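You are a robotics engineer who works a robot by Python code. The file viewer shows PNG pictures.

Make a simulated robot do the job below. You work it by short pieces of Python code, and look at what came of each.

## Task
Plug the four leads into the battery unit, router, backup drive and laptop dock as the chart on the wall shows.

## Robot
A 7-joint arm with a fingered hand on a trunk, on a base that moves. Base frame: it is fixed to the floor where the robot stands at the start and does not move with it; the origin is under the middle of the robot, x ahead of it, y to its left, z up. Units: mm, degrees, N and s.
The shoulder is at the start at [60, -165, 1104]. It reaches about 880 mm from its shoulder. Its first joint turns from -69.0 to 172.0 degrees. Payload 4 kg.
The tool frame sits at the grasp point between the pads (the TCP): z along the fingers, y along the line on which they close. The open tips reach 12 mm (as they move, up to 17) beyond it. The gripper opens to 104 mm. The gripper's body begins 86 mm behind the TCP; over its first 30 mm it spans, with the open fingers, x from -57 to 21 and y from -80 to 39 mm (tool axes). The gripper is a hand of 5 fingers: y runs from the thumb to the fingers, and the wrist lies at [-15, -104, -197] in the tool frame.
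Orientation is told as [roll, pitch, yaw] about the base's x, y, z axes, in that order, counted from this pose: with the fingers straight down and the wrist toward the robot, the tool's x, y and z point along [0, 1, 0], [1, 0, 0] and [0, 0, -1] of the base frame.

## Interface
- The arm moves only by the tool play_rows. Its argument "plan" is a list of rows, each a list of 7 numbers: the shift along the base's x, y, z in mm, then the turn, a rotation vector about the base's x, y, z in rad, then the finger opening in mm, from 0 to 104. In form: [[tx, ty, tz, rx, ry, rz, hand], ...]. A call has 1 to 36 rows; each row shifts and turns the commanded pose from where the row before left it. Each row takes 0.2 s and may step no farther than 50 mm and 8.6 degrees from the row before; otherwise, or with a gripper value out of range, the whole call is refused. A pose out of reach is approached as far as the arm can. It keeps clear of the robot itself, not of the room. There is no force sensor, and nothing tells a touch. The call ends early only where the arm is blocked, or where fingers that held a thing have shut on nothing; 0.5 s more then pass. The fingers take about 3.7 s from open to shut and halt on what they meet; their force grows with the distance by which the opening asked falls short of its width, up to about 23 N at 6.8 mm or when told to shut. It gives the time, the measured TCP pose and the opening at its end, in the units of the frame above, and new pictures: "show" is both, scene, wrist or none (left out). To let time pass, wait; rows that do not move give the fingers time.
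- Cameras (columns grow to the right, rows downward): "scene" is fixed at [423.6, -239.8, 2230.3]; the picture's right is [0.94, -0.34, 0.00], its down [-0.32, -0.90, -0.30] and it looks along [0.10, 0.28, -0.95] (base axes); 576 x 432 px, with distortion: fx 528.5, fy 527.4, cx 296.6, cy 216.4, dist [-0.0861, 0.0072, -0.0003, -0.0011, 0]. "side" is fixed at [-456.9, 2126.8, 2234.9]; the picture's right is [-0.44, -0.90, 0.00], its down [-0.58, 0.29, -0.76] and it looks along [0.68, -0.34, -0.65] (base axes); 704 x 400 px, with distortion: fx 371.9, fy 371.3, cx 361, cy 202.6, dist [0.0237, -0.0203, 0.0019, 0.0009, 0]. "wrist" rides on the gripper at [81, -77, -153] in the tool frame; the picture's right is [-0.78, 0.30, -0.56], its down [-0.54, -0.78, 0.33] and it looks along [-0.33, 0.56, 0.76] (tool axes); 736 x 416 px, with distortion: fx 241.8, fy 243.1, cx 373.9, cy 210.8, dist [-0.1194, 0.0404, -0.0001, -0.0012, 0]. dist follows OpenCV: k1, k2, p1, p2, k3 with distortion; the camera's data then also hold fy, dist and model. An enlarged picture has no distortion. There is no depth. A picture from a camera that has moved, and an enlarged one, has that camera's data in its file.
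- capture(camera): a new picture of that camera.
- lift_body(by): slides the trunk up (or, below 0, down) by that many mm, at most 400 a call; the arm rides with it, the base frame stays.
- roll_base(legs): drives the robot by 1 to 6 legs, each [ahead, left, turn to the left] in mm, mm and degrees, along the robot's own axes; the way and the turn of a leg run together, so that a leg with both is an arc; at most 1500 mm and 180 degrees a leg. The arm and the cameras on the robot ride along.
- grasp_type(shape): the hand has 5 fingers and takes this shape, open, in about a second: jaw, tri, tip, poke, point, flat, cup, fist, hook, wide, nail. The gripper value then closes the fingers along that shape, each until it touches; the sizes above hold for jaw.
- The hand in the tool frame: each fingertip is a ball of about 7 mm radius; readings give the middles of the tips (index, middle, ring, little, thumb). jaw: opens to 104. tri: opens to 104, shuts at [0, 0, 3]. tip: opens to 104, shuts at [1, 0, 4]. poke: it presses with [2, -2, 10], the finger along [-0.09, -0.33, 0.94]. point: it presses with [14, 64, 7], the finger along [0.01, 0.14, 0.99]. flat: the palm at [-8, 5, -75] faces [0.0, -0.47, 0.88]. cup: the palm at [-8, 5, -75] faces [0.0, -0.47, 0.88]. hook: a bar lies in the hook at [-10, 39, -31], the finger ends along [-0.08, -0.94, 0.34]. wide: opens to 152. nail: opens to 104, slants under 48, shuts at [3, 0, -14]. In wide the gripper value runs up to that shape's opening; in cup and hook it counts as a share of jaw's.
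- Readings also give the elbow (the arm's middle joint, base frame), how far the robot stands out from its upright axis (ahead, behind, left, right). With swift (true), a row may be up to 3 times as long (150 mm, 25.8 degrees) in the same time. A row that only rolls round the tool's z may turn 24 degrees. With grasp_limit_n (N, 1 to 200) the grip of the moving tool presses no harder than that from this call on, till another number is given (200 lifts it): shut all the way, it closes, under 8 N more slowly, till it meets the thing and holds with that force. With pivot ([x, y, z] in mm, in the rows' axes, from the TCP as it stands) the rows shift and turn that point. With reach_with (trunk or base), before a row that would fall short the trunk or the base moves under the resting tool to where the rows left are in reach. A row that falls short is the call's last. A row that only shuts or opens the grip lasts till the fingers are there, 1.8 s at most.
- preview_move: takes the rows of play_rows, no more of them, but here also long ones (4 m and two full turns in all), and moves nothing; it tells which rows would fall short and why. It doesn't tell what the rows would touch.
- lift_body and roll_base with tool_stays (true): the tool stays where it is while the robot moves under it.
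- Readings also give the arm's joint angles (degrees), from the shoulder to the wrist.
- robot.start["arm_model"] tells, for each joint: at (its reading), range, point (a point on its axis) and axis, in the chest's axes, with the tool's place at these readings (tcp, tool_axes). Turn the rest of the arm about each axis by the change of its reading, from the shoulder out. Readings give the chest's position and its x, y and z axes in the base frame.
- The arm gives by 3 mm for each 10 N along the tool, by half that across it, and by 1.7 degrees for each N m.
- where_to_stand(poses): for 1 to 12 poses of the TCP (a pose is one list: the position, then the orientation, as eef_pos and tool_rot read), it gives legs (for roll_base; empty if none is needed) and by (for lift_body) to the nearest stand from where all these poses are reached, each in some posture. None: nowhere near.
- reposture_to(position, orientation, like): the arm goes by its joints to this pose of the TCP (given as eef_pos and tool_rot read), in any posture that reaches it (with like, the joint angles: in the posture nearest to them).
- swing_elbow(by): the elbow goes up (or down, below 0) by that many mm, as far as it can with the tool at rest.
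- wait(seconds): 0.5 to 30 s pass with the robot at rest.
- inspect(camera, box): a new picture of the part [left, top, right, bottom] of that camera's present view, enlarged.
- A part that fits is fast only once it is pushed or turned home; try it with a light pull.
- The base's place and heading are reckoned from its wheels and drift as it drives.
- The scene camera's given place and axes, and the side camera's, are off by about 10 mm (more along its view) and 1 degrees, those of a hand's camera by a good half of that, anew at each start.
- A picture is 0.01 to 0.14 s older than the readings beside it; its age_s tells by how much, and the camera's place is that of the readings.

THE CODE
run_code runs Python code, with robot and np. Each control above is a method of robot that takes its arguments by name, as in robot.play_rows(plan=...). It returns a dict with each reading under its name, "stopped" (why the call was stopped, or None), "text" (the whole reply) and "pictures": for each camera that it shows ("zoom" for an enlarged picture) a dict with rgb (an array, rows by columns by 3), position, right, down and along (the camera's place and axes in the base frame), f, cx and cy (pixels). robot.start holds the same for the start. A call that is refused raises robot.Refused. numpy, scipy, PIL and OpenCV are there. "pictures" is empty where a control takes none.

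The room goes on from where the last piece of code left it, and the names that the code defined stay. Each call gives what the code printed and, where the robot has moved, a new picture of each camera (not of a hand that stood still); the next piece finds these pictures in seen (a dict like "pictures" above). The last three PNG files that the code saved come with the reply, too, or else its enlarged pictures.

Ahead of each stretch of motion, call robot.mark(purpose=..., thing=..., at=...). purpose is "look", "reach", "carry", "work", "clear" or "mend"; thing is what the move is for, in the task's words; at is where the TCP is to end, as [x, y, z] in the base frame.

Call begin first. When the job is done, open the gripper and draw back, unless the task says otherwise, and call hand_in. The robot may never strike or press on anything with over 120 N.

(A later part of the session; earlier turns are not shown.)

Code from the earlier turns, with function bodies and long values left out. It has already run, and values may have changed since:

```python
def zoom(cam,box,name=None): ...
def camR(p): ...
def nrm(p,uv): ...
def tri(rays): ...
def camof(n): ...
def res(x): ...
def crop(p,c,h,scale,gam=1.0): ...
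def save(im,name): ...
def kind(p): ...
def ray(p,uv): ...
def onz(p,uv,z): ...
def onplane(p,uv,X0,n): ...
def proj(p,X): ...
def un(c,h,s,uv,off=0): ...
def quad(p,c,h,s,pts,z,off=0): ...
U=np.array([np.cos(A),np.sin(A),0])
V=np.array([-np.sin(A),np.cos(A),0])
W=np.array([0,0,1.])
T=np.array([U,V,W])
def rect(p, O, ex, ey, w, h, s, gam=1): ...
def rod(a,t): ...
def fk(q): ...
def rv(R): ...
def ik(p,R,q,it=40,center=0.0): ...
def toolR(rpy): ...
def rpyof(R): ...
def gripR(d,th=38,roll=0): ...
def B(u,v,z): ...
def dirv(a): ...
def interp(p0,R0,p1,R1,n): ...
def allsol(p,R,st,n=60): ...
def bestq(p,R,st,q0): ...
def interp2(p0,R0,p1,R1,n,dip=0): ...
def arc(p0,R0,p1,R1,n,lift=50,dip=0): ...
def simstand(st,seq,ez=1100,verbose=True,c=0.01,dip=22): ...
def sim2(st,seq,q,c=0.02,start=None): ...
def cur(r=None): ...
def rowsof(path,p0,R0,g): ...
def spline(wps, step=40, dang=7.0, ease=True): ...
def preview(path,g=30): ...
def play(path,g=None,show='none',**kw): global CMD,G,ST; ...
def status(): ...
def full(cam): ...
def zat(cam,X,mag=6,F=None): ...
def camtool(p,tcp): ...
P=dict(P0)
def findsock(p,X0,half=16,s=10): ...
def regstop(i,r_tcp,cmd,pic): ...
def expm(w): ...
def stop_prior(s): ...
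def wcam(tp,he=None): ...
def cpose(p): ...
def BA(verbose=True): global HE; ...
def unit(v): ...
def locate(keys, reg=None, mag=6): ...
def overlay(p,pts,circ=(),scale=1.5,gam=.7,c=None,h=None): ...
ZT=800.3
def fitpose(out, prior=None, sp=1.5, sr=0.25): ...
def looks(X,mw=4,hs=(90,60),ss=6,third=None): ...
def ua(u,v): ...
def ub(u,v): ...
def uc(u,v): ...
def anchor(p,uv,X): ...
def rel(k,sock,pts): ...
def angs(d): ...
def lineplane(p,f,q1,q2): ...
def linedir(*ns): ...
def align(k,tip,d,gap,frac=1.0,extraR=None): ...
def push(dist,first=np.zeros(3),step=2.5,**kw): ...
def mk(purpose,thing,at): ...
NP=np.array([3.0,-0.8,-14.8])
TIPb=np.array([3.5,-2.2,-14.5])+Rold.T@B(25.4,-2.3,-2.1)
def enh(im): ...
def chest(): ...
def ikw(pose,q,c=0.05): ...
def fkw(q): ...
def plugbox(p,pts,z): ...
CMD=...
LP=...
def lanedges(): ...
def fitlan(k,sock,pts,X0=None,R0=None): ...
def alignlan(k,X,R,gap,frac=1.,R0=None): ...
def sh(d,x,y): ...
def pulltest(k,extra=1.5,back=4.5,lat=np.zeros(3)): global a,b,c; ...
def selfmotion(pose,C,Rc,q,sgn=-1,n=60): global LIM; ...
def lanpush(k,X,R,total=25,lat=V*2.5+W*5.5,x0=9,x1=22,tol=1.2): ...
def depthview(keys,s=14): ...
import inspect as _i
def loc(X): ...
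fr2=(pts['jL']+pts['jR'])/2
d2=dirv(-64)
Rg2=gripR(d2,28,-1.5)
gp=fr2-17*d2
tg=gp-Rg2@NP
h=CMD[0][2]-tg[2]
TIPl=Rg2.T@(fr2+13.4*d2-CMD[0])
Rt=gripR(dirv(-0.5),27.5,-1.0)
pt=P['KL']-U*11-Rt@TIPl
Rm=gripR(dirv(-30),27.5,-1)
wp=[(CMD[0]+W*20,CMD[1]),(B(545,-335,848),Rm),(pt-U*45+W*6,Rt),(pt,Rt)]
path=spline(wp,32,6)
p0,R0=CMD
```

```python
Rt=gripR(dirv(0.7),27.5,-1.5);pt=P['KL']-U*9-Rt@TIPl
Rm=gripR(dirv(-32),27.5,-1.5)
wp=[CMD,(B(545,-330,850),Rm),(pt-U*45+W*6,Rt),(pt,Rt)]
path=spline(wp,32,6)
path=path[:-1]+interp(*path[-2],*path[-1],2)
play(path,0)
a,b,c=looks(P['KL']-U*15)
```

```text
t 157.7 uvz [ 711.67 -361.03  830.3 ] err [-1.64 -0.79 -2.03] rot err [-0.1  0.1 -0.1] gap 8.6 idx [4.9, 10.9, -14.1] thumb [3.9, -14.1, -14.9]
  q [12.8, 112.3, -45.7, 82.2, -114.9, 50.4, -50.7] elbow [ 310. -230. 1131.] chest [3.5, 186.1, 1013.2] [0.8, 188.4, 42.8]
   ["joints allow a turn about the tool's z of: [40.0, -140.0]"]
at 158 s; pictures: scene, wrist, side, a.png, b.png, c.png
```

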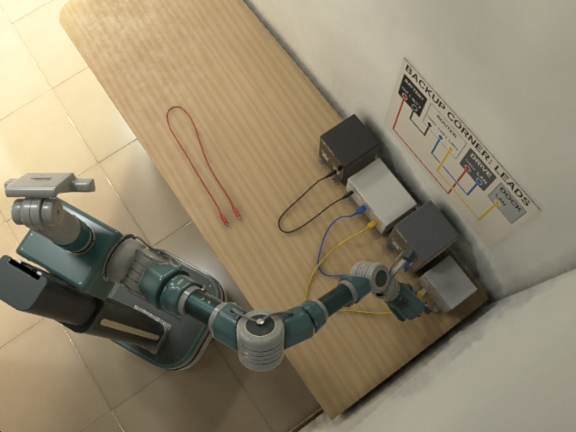

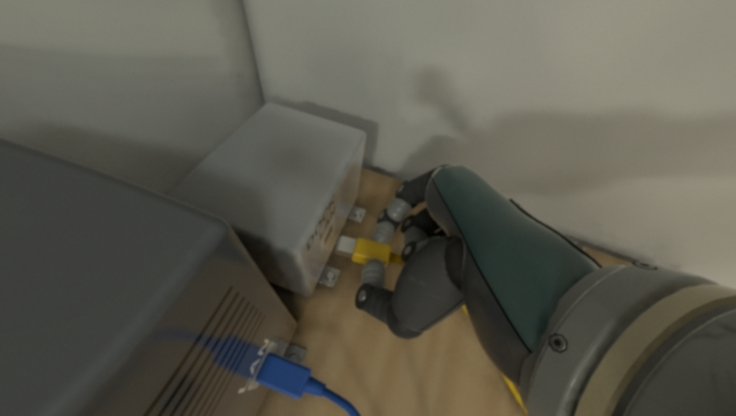

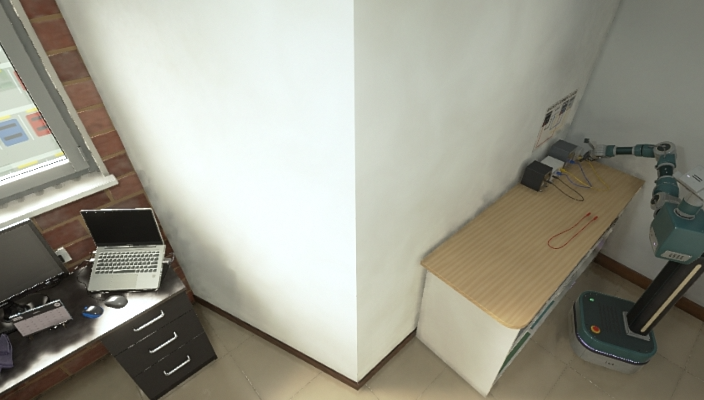

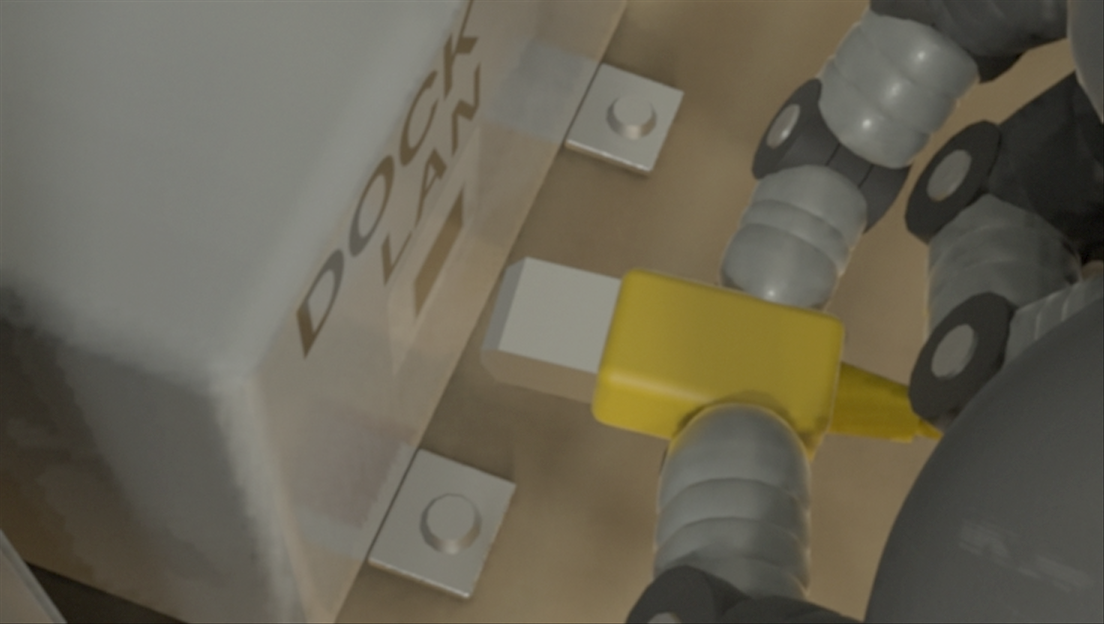

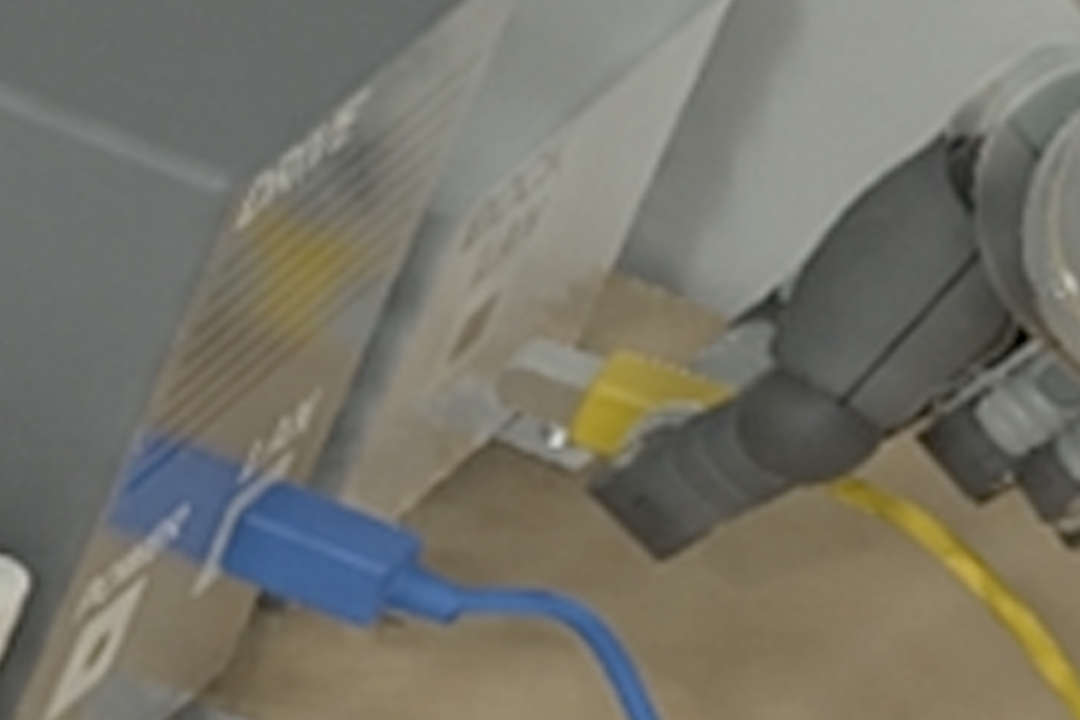

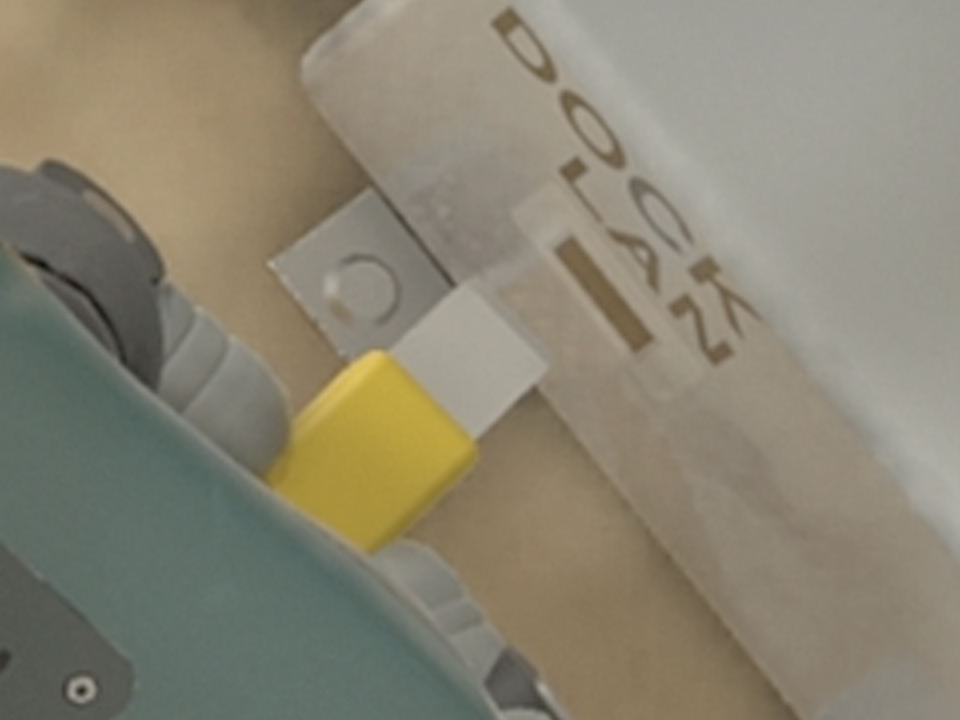

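```python
print(LP)
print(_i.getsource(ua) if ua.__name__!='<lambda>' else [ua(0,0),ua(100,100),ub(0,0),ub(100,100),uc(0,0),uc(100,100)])
def stretch(im,box):
    x0,y0,x1,y1=box;s=im[y0:y1,x0:x1].reshape(-1,3).astype(float);lo,hi=np.percentile(s,[2,99.5],axis=0)
    lo=np.minimum(np.maximum(lo,lo.max()-35),hi-10)
    return np.clip((im-lo)/(hi-lo)*255,0,255).astype(np.uint8)
def contrast():
    save(stretch(crop(a,(368,208),(368,208),1.5,.7),(400,180,620,400)),'a.png')
    save(stretch(crop(b,(352,198),(90,60),6,.7),(440,290,620,460)),'b.png')
    save(stretch(crop(c,(288,217),(120,90),4,.7),(380,220,660,440)),'c.png')
contrast()
```

```text
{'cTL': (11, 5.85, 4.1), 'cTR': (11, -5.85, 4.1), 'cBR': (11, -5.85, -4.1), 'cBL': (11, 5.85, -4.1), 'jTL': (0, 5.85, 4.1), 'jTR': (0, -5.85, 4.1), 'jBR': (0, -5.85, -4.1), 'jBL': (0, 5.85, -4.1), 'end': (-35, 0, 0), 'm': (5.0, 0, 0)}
at 158 s; pictures: a.png, b.png, c.png
```

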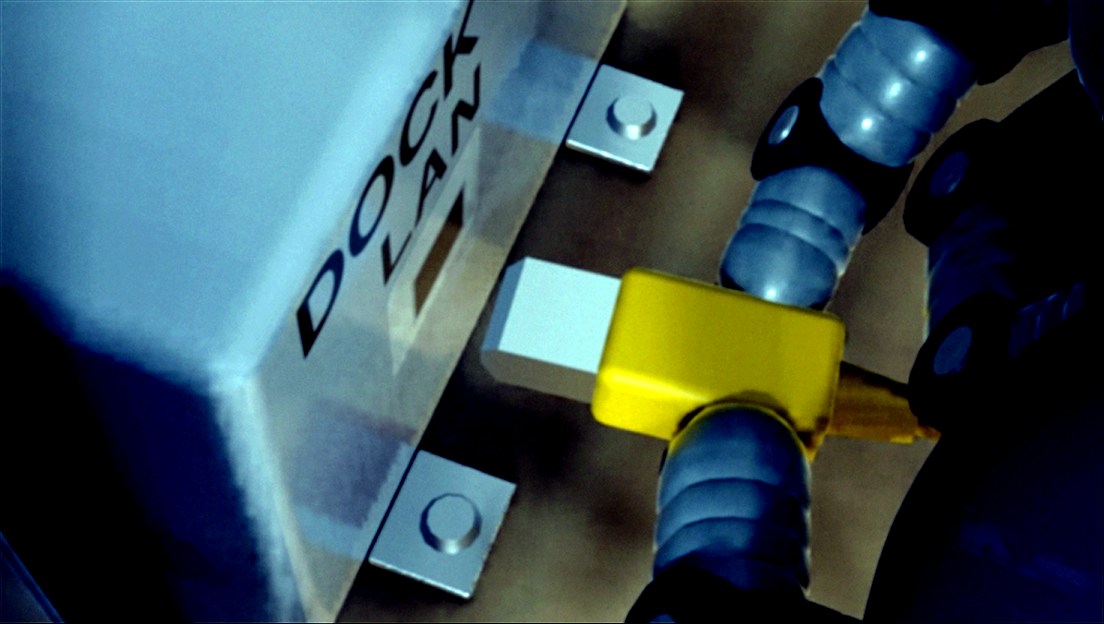

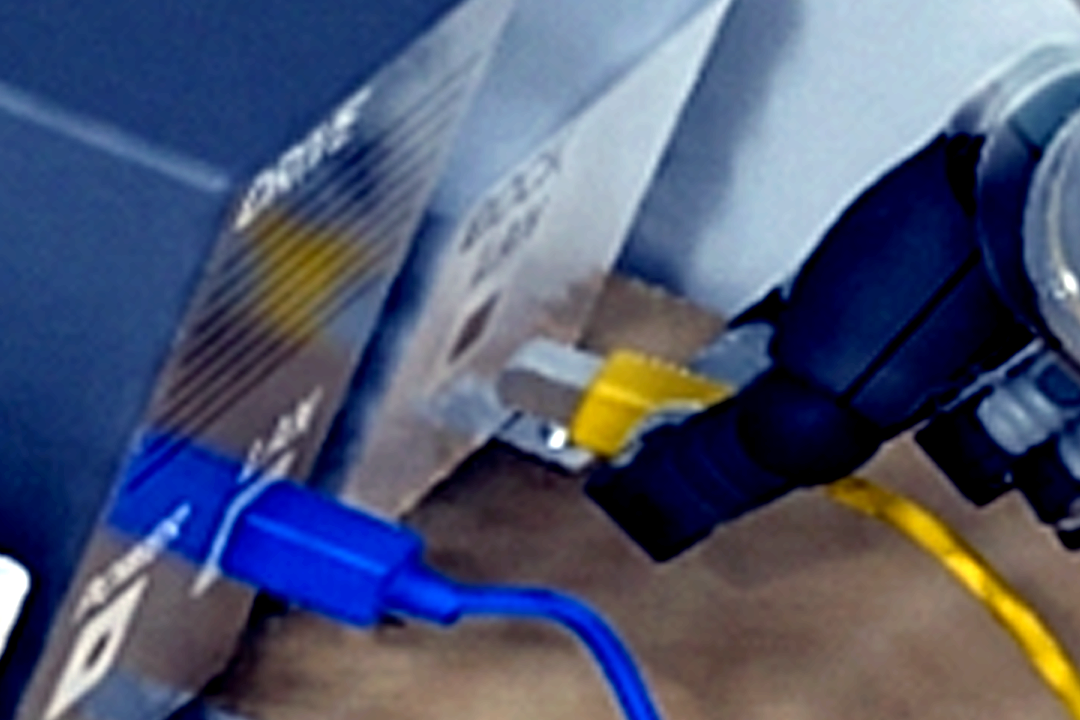

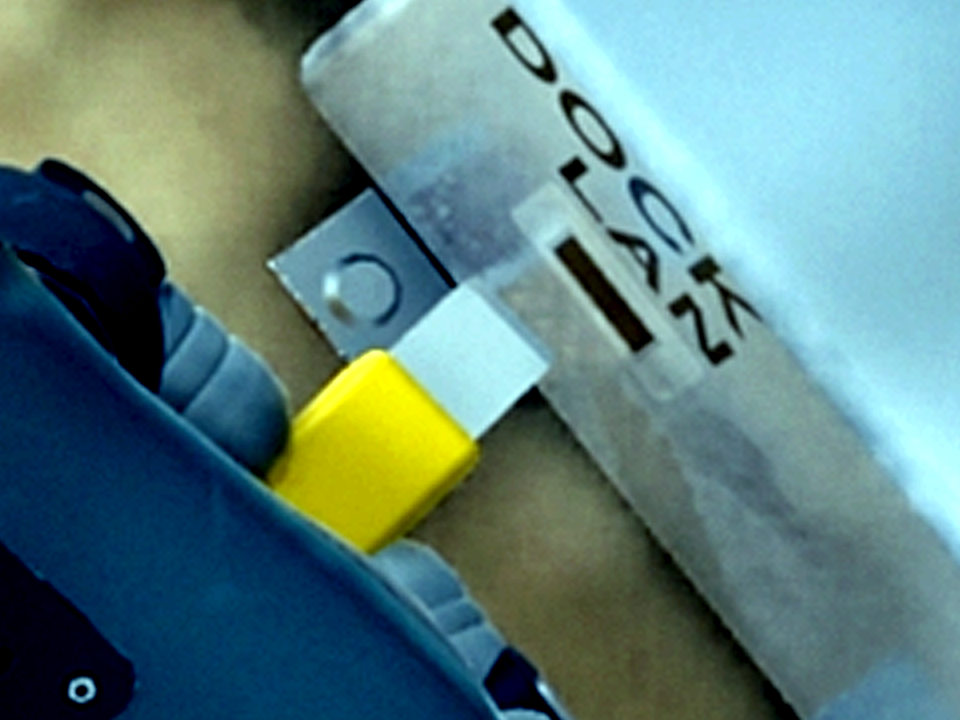

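```python
X,R=fitlan('KL',dict(a=(439.5,250),b=(473,329),c=(604,295)),dict(a=dict(cTR=(527,257),cTL=(498,349),cBL=(498,381),jTL=(597,373),jTR=(620,280),jBL=(592,402)),c=dict(cTL=(467,281),cTR=(546,373)),b=dict(cTL=(518,362),cTR=(543,335),cBL=(503,407),jBL=(572,430),jTL=(587,391))))
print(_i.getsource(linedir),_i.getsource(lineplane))
```

```text
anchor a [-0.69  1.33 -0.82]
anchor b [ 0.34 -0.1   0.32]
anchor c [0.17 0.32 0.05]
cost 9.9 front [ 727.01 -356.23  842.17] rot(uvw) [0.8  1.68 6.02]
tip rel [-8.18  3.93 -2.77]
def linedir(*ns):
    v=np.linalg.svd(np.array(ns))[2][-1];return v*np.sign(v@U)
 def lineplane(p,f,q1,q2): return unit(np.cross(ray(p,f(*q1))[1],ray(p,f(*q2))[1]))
at 158 s; pictures: a.png
```

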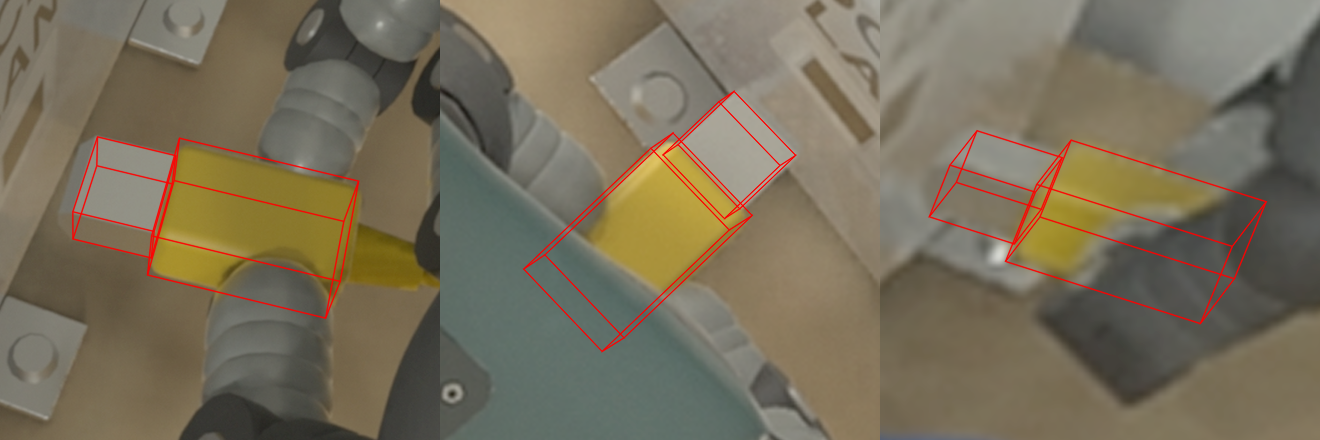

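```python
e=onz(c,uc(306,86),801)-onz(c,uc(790,715),801);print('face dir',np.degrees(np.arctan2(-e@U,e@V)))
e=onz(a,ua(337,620),801)-onz(a,ua(627,3),801);print('face dir wrist',np.degrees(np.arctan2(-e@U,e@V)))
Rfit=expm(np.radians(np.array([0.5,1.0,5.6]))@T)@T.T
tipX=X+R[:,0]*13.4
tg=alignlan('KL',tipX-Rfit[:,0]*13.4,Rfit,2.2,1.0)
play(interp(*CMD,*tg,3)+[tg],0)
a,b,c=looks(P['KL']-U*15)
```

```text
face dir -1.0209204542736263
face dir wrist 0.05172695086466353
t 158.8 uvz [ 717.1  -362.77  834.6 ] err [-1.96 -1.17 -0.06] rot err [0.17 0.1  0.03] gap 8.6 idx [4.9, 10.9, -14.1] thumb [3.9, -14.1, -14.9]
  q [10.7, 110.3, -40.8, 80.7, -116.5, 56.6, -46.8] elbow [ 320. -233. 1118.] chest [3.5, 186.2, 1013.2] [0.9, 188.4, 42.8]
   ["joints allow a turn about the tool's z of: [80.0, -150.0]"]
at 159 s; pictures: scene, wrist, side, a.png, b.png, c.png
```

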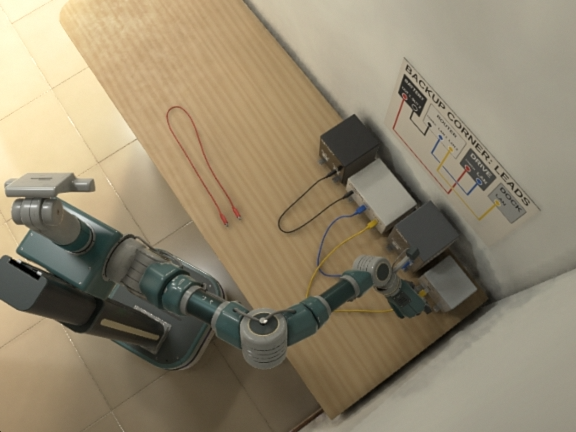

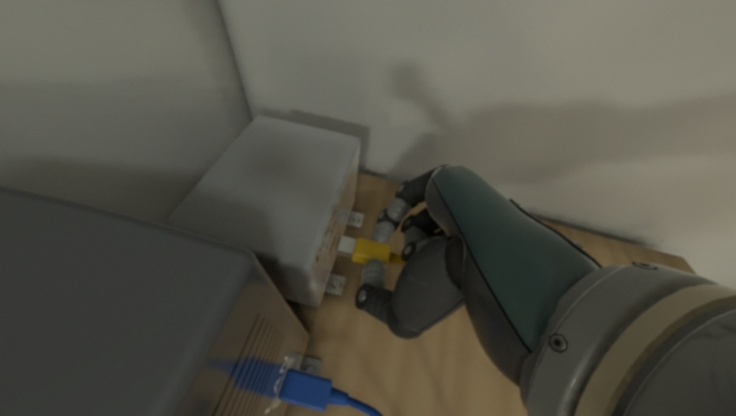

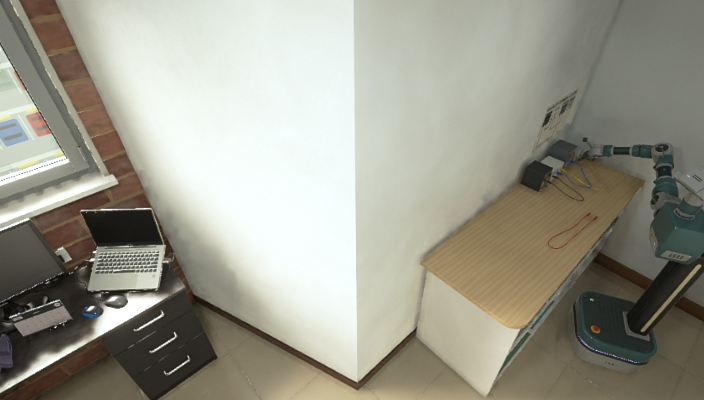

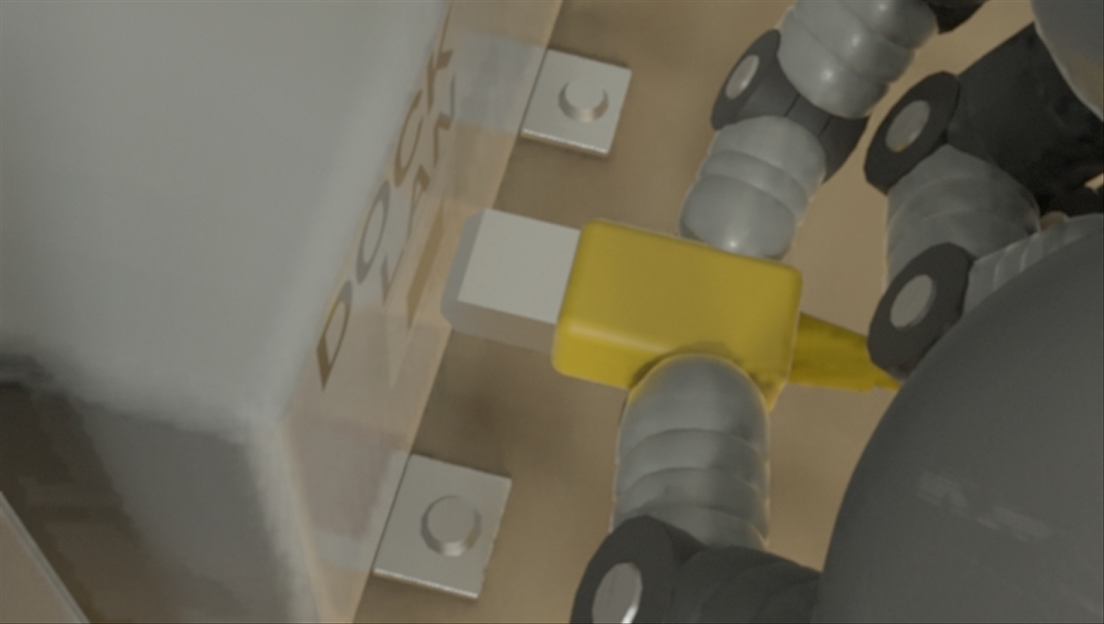

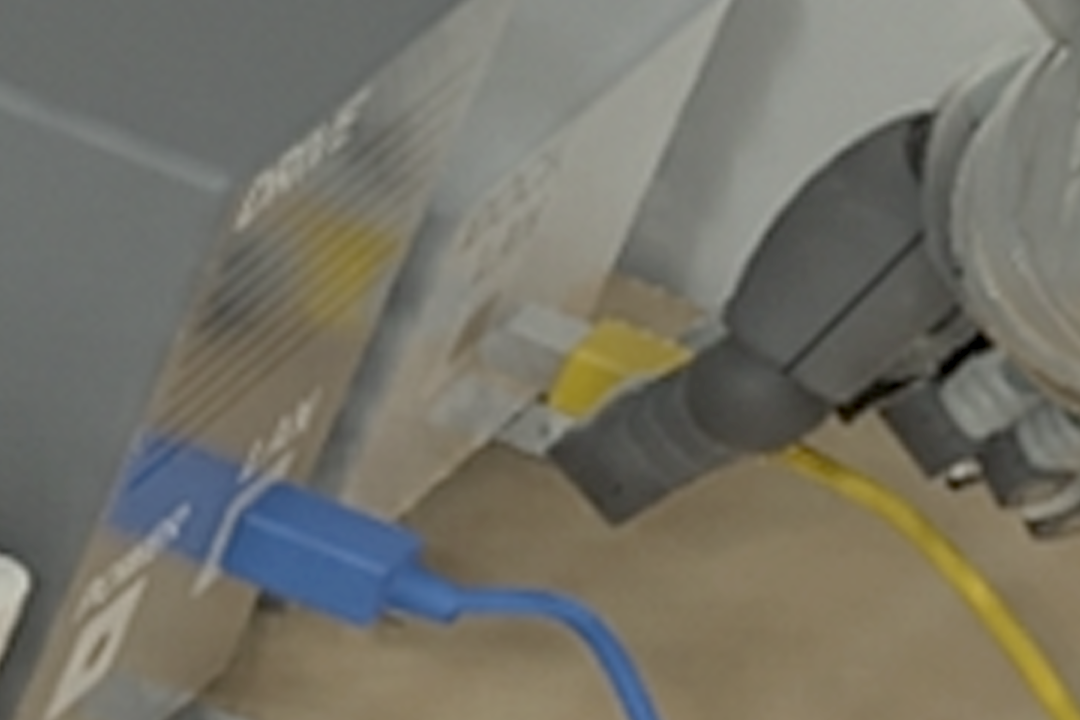

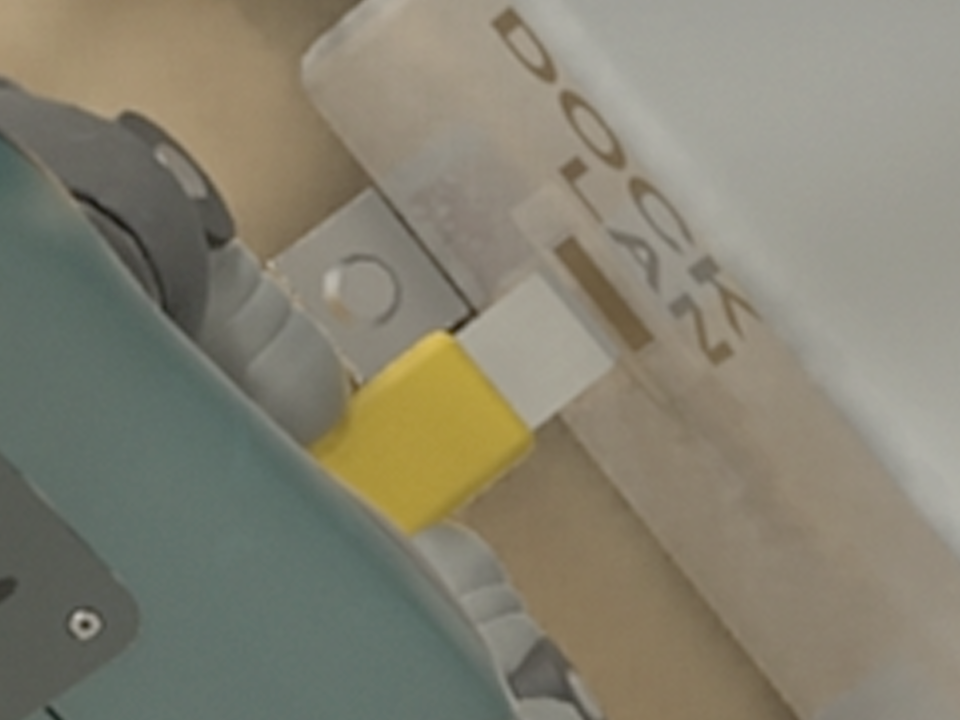

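```python
X,R=fitlan('KL',dict(a=(425.5,263.5),b=(473,329),c=(604,295)),dict(a=dict(cTR=(487,208),cTL=(458,300),cBL=(458,331),jTL=(557,324),jTR=(580,230),jBL=(552,353)),c=dict(cTL=(540,271),cTR=(613,368)),b=dict(cTL=(503,328),cTR=(528,301),cBL=(487,372),jBL=(555,393),jTL=(570,355))))
save(stretch(crop(a,(310,180),(90,70),6,.7),(250,200,700,700)),'b.png')
save(stretch(crop(c,(288,217),(120,90),4,.7),(480,220,660,400)),'c.png')
```

```text
anchor a [-1.26  0.79 -0.59]
anchor b [ 0.34 -0.1   0.32]
anchor c [0.17 0.32 0.05]
cost 2.9 front [ 732.05 -359.1   845.66] rot(uvw) [-0.8   0.55  0.69]
tip rel [-3.06 -0.2   0.98]
at 159 s; pictures: a.png, b.png, c.png
```

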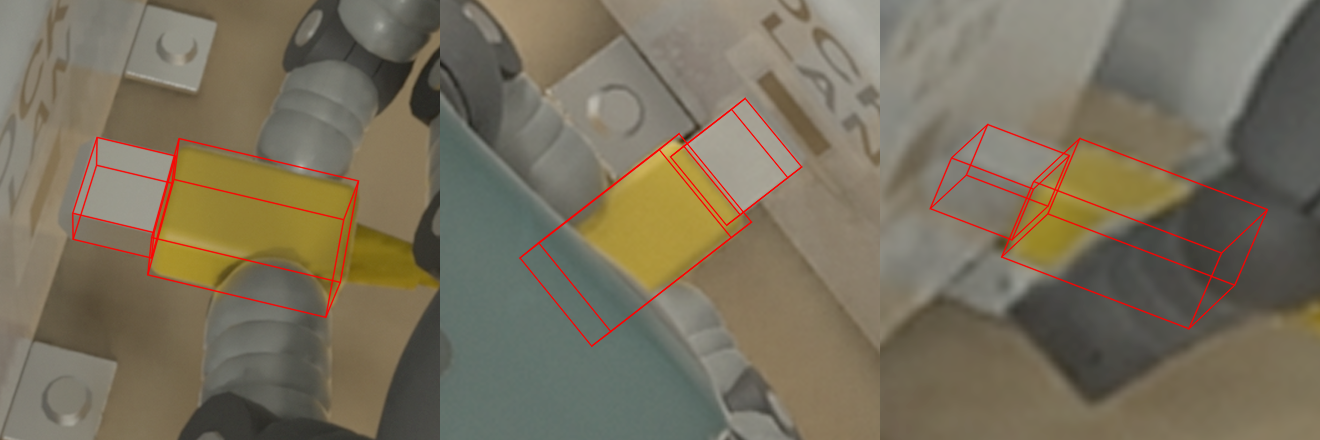

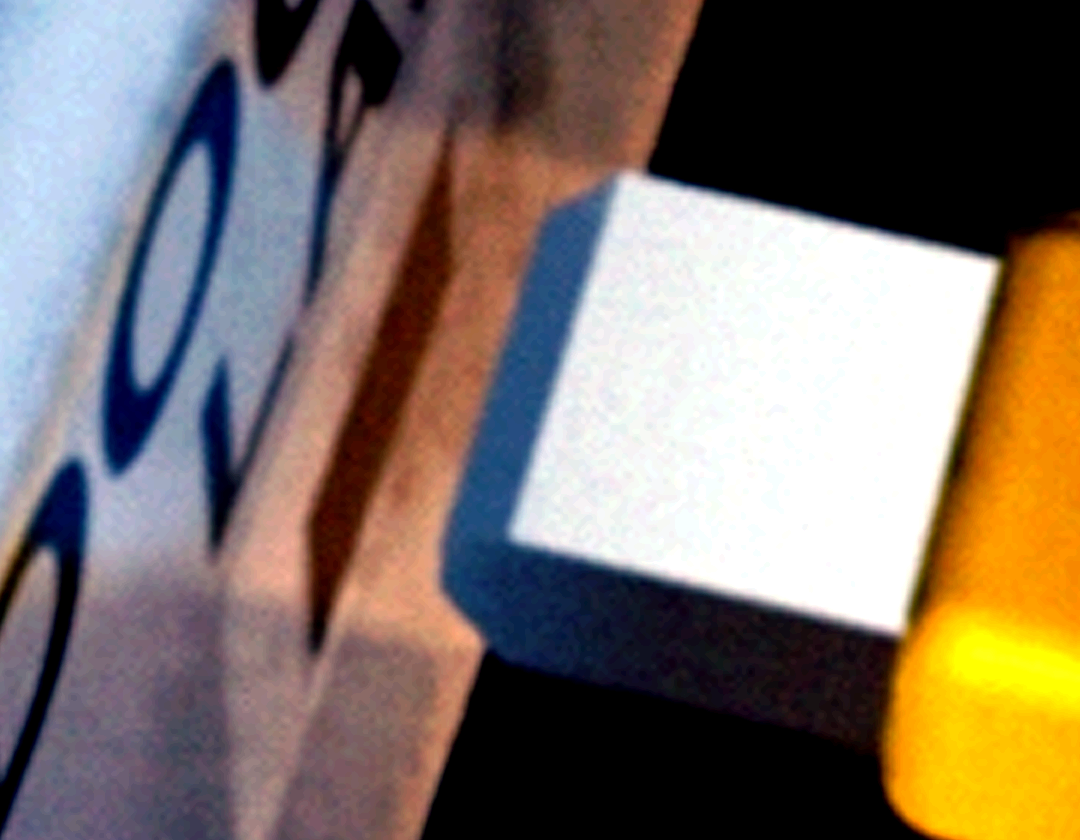

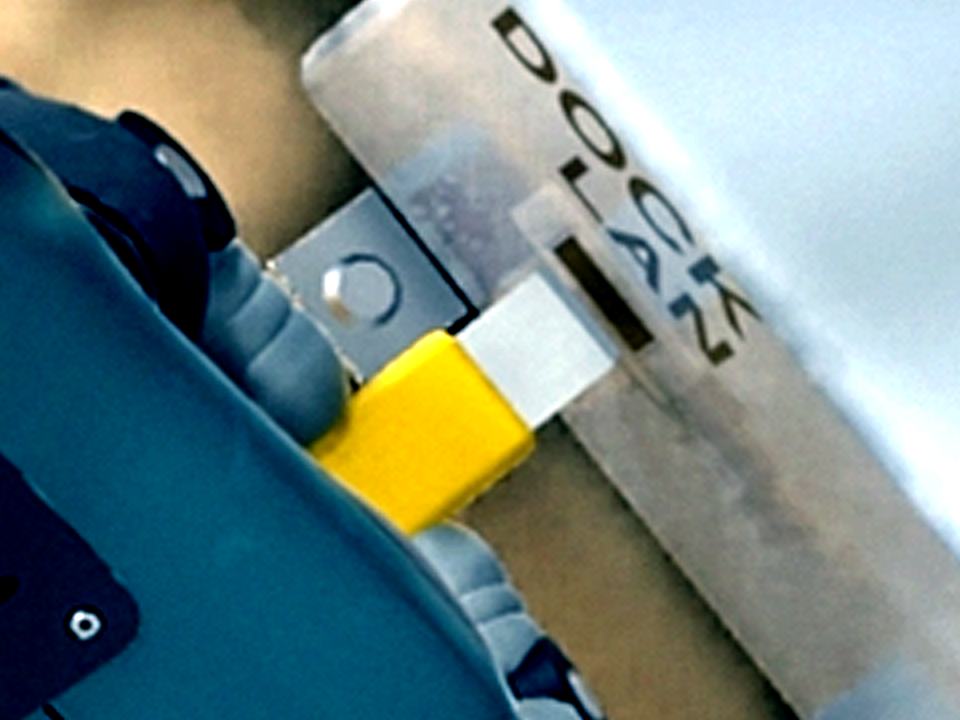

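```python
mk('work','yellow lead into the dock LAN socket',CMD[0]+U*22)
pA=CMD[0].copy()
lanpush('KL',X,R,total=21,lat=np.zeros(3))
a,b,c=looks(P['KL']-U*15)
```

```text
t 161.7 uvz [ 736.76 -362.3   835.1 ] err [-3.85 -0.9   1.41] rot err [0.17 0.1  0.03] gap 8.4 idx [2.4, 11.9, -13.4] thumb [2.0, -13.3, -14.9]
  q [7.7, 105.7, -32.9, 75.5, -118.2, 59.6, -51.1] elbow [ 332. -234. 1096.] chest [2.2, 186.9, 1012.9] [0.9, 188.4, 42.8]
   ["joints allow a turn about the tool's z of: [10.0, -140.0]"]
at 162 s; pictures: scene, wrist, side, a.png, b.png, c.png
```

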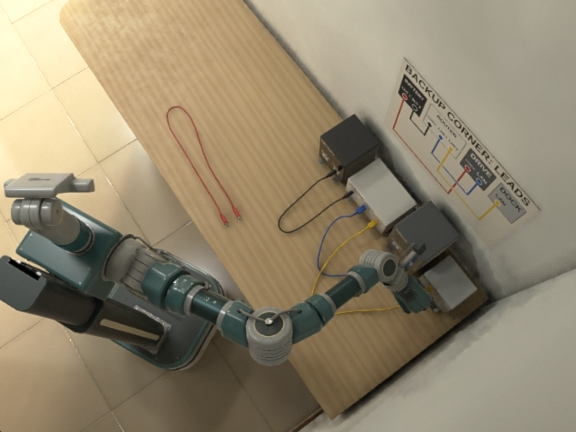

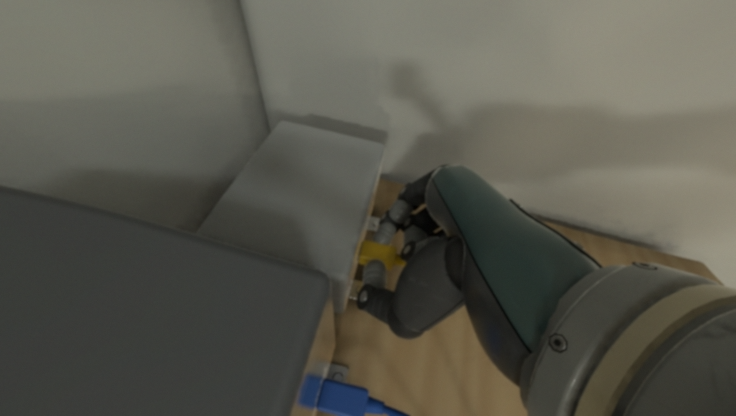

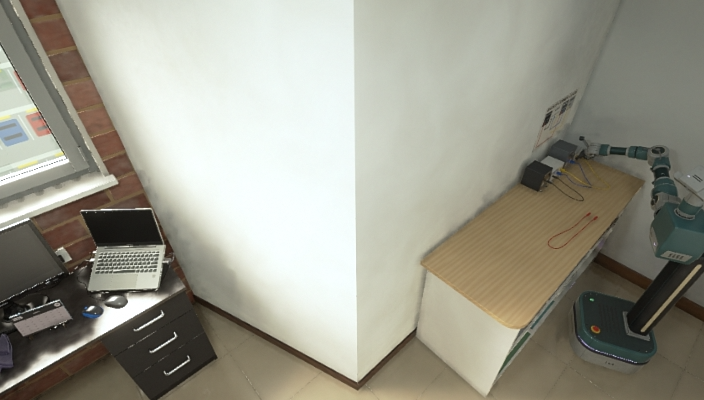

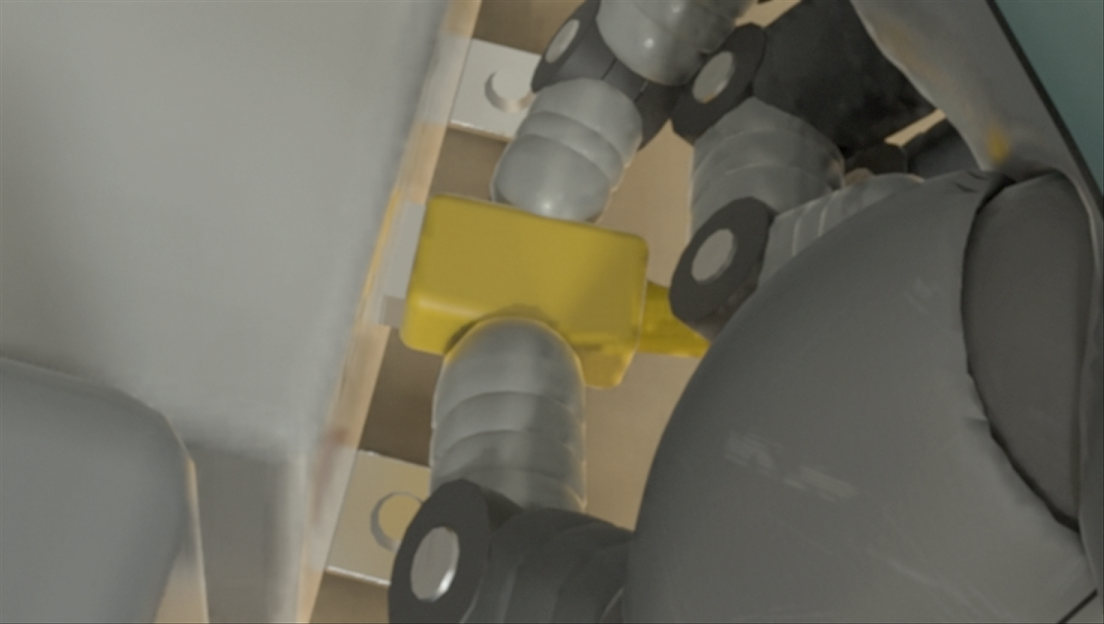

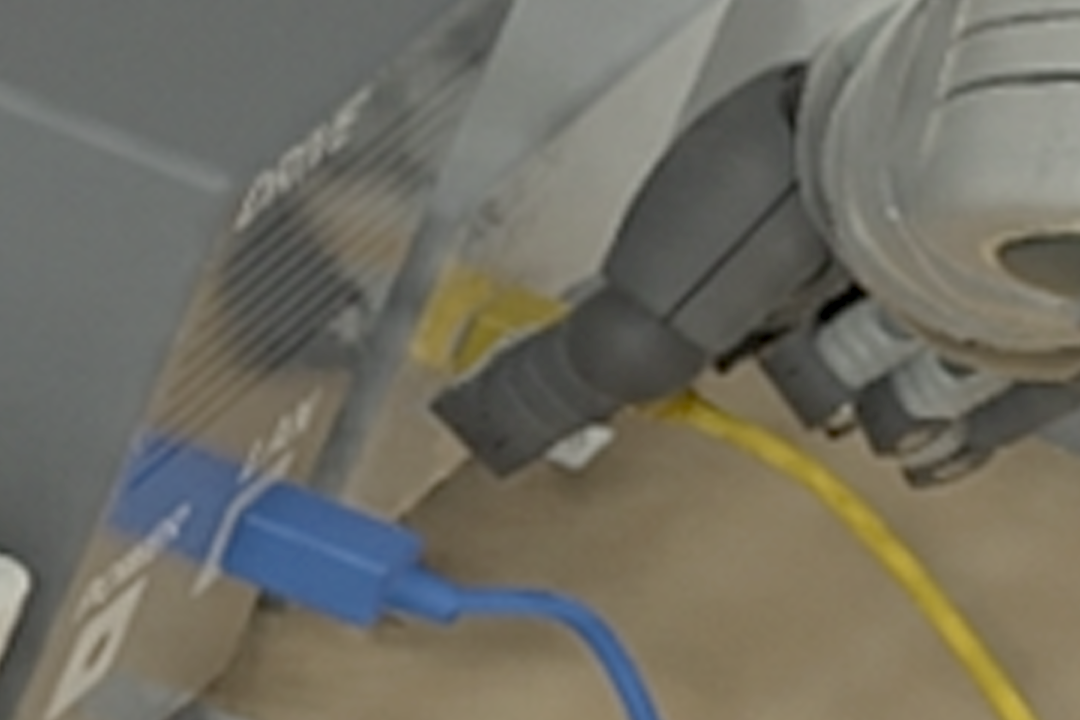

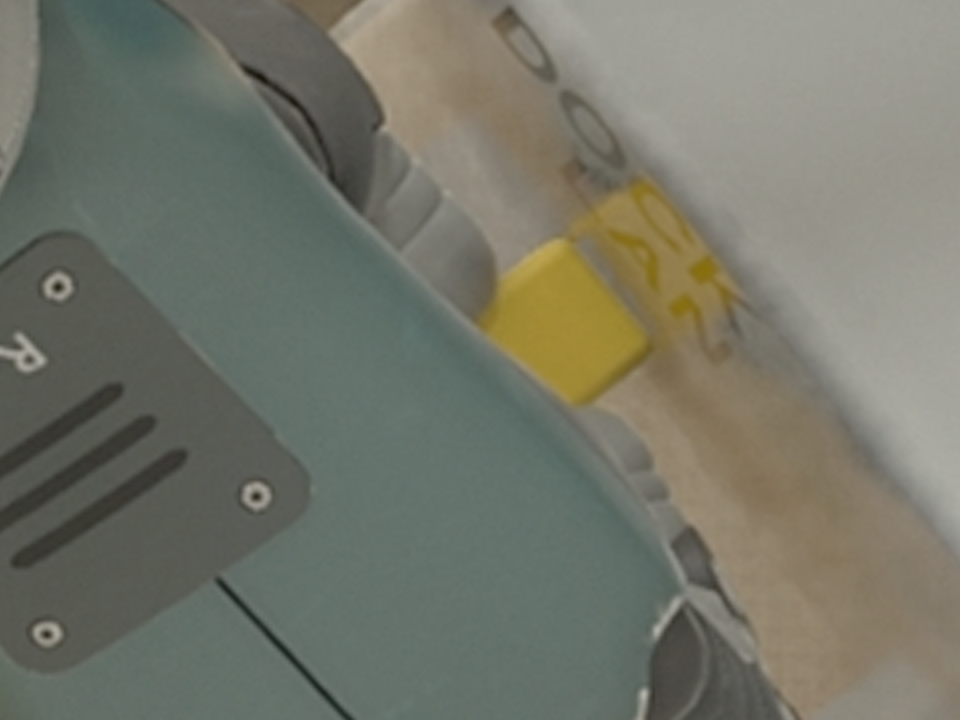

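```python
p0,R0=CMD
play([(p0+V*.8-W*.6+U*.8,R0),(p0+V*1.0-W*.9+U*1.9,R0),(p0+V*1.0-W*1.0+U*3,R0)],0)
a,b,c=looks(P['KL']-U*15)
```

```text
t 163.0 uvz [ 737.77 -361.03  833.8 ] err [-5.85 -0.63  1.11] rot err [ 0.17  0.1  -0.07] gap 7.8 idx [2.4, 11.9, -13.4] thumb [2.4, -14.2, -14.0]
  q [7.1, 105.1, -31.5, 75.0, -118.8, 60.3, -51.5] elbow [ 335. -235. 1091.] chest [2.0, 186.8, 1012.9] [0.8, 188.4, 42.8]
   ["joints allow a turn about the tool's z of: [10.0, -130.0]"]
at 163 s; pictures: scene, wrist, side, a.png, b.png, c.png
```

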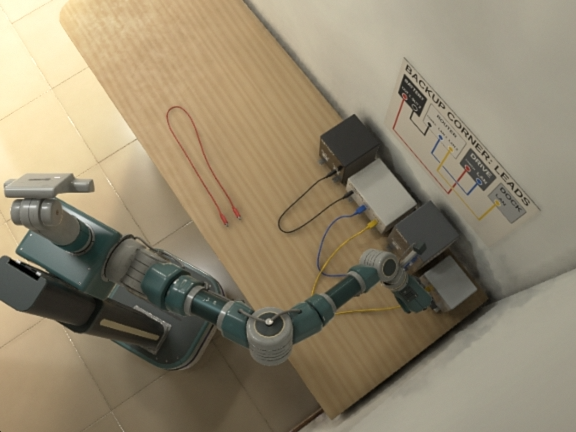

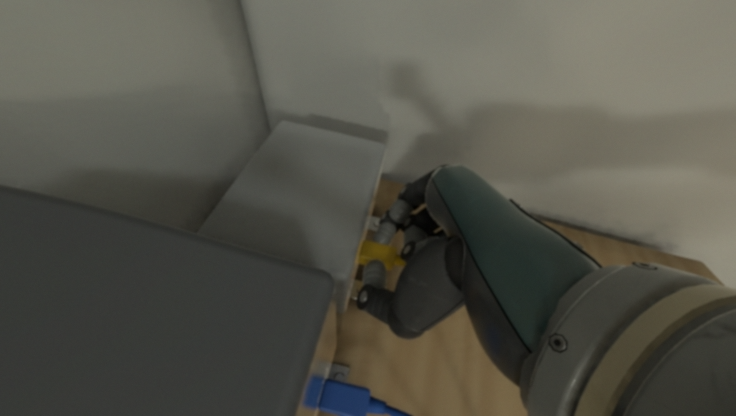

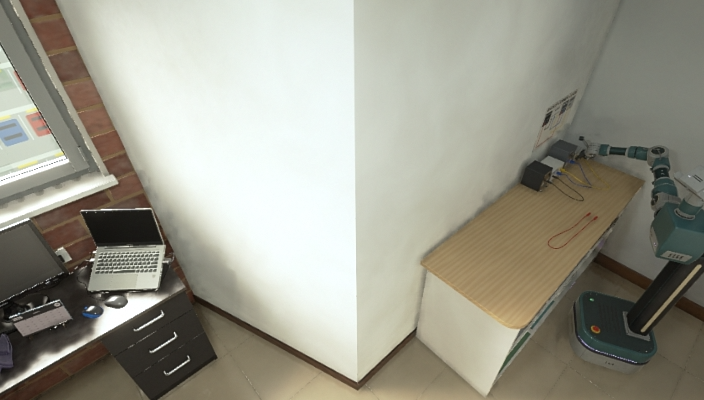

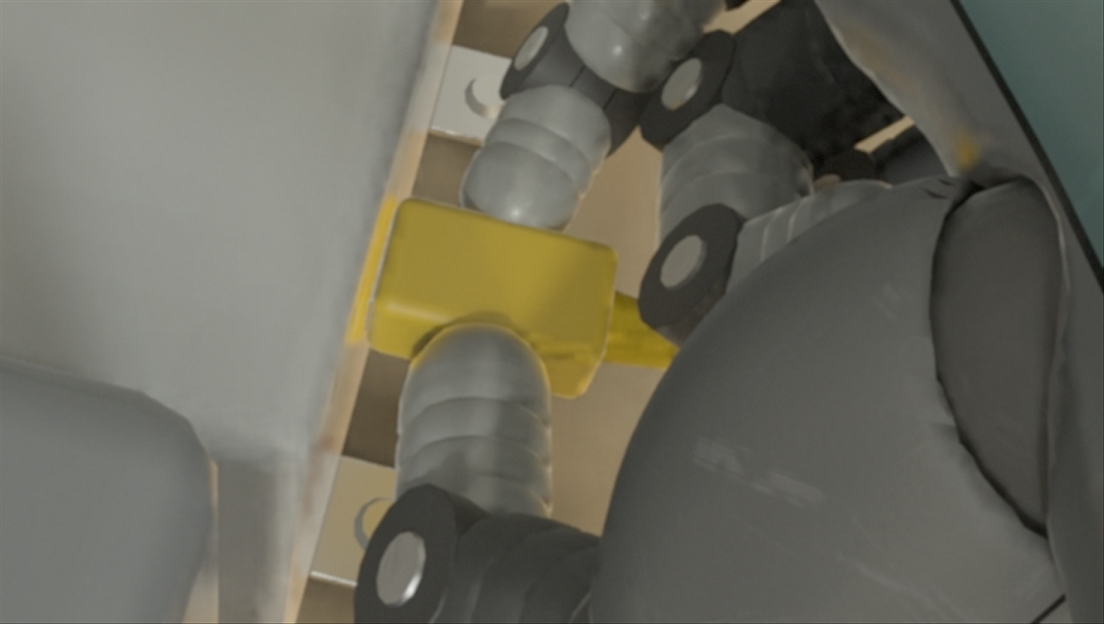

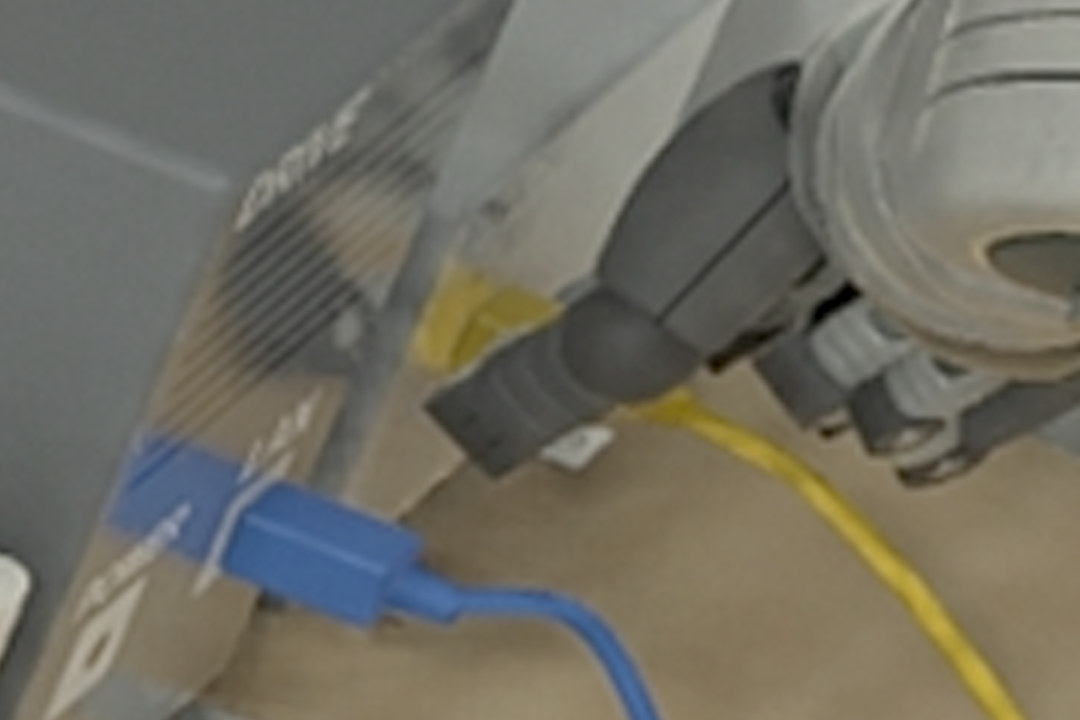

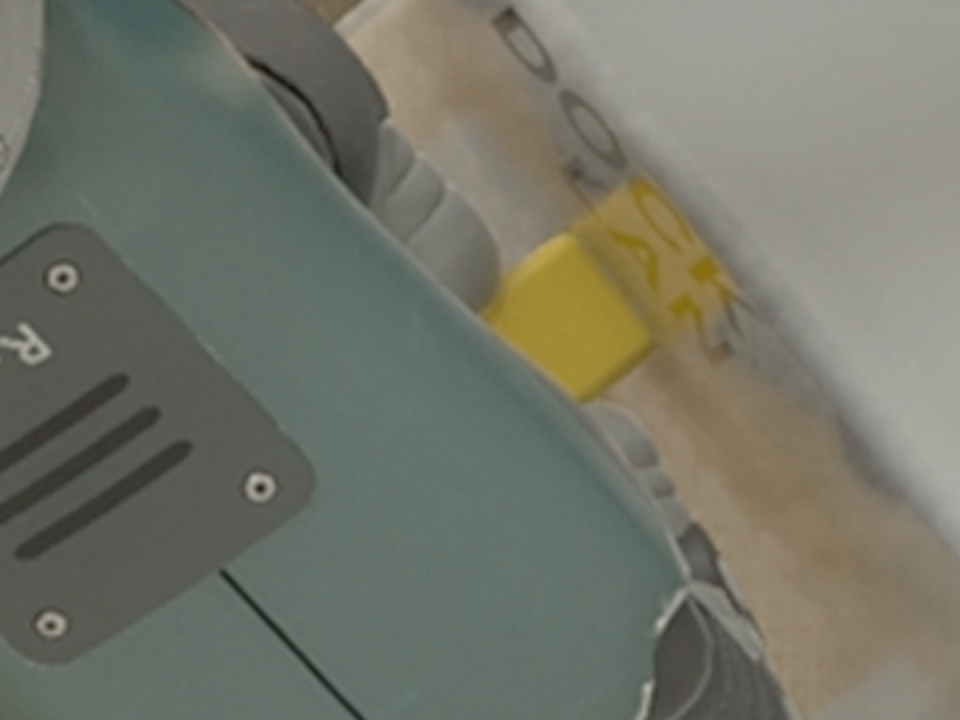

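```python
mk('work','yellow lead, light pull at the dock',CMD[0]-U*9.5)
pulltest('KL',extra=0,back=5.5,lat=W*0.8-V*.3)
```

```text
t 164.5 uvz [ 736.57 -360.15  833.5 ] err [-1.54  0.55  0.01] rot err [0.16 0.   0.23] gap 7.8 idx [4.4, 12.2, -13.8] thumb [3.9, -15.8, -14.2]
  q [7.9, 106.3, -33.7, 76.3, -118.1, 59.3, -50.4] elbow [ 330. -235. 1100.] chest [5.1, 187.4, 1012.8] [0.9, 188.4, 42.8]
   ["joints allow a turn about the tool's z of: [20.0, -140.0]"]
t 165.7 uvz [ 733.35 -361.48  833.6 ] err [-0.76 -0.78  0.11] rot err [ 0.36 -0.01  0.13] gap 8.8 idx [4.4, 12.2, -13.8] thumb [5.0, -14.4, -14.3]
  q [8.4, 107.1, -35.0, 77.2, -117.7, 58.8, -49.6] elbow [ 329. -233. 1102.] chest [4.9, 186.1, 1014.5] [0.9, 188.4, 42.8]
   ["joints allow a turn about the tool's z of: [70.0, -140.0]"]
at 166 s; pictures: scene, wrist, side, a.png, b.png, c.png
```

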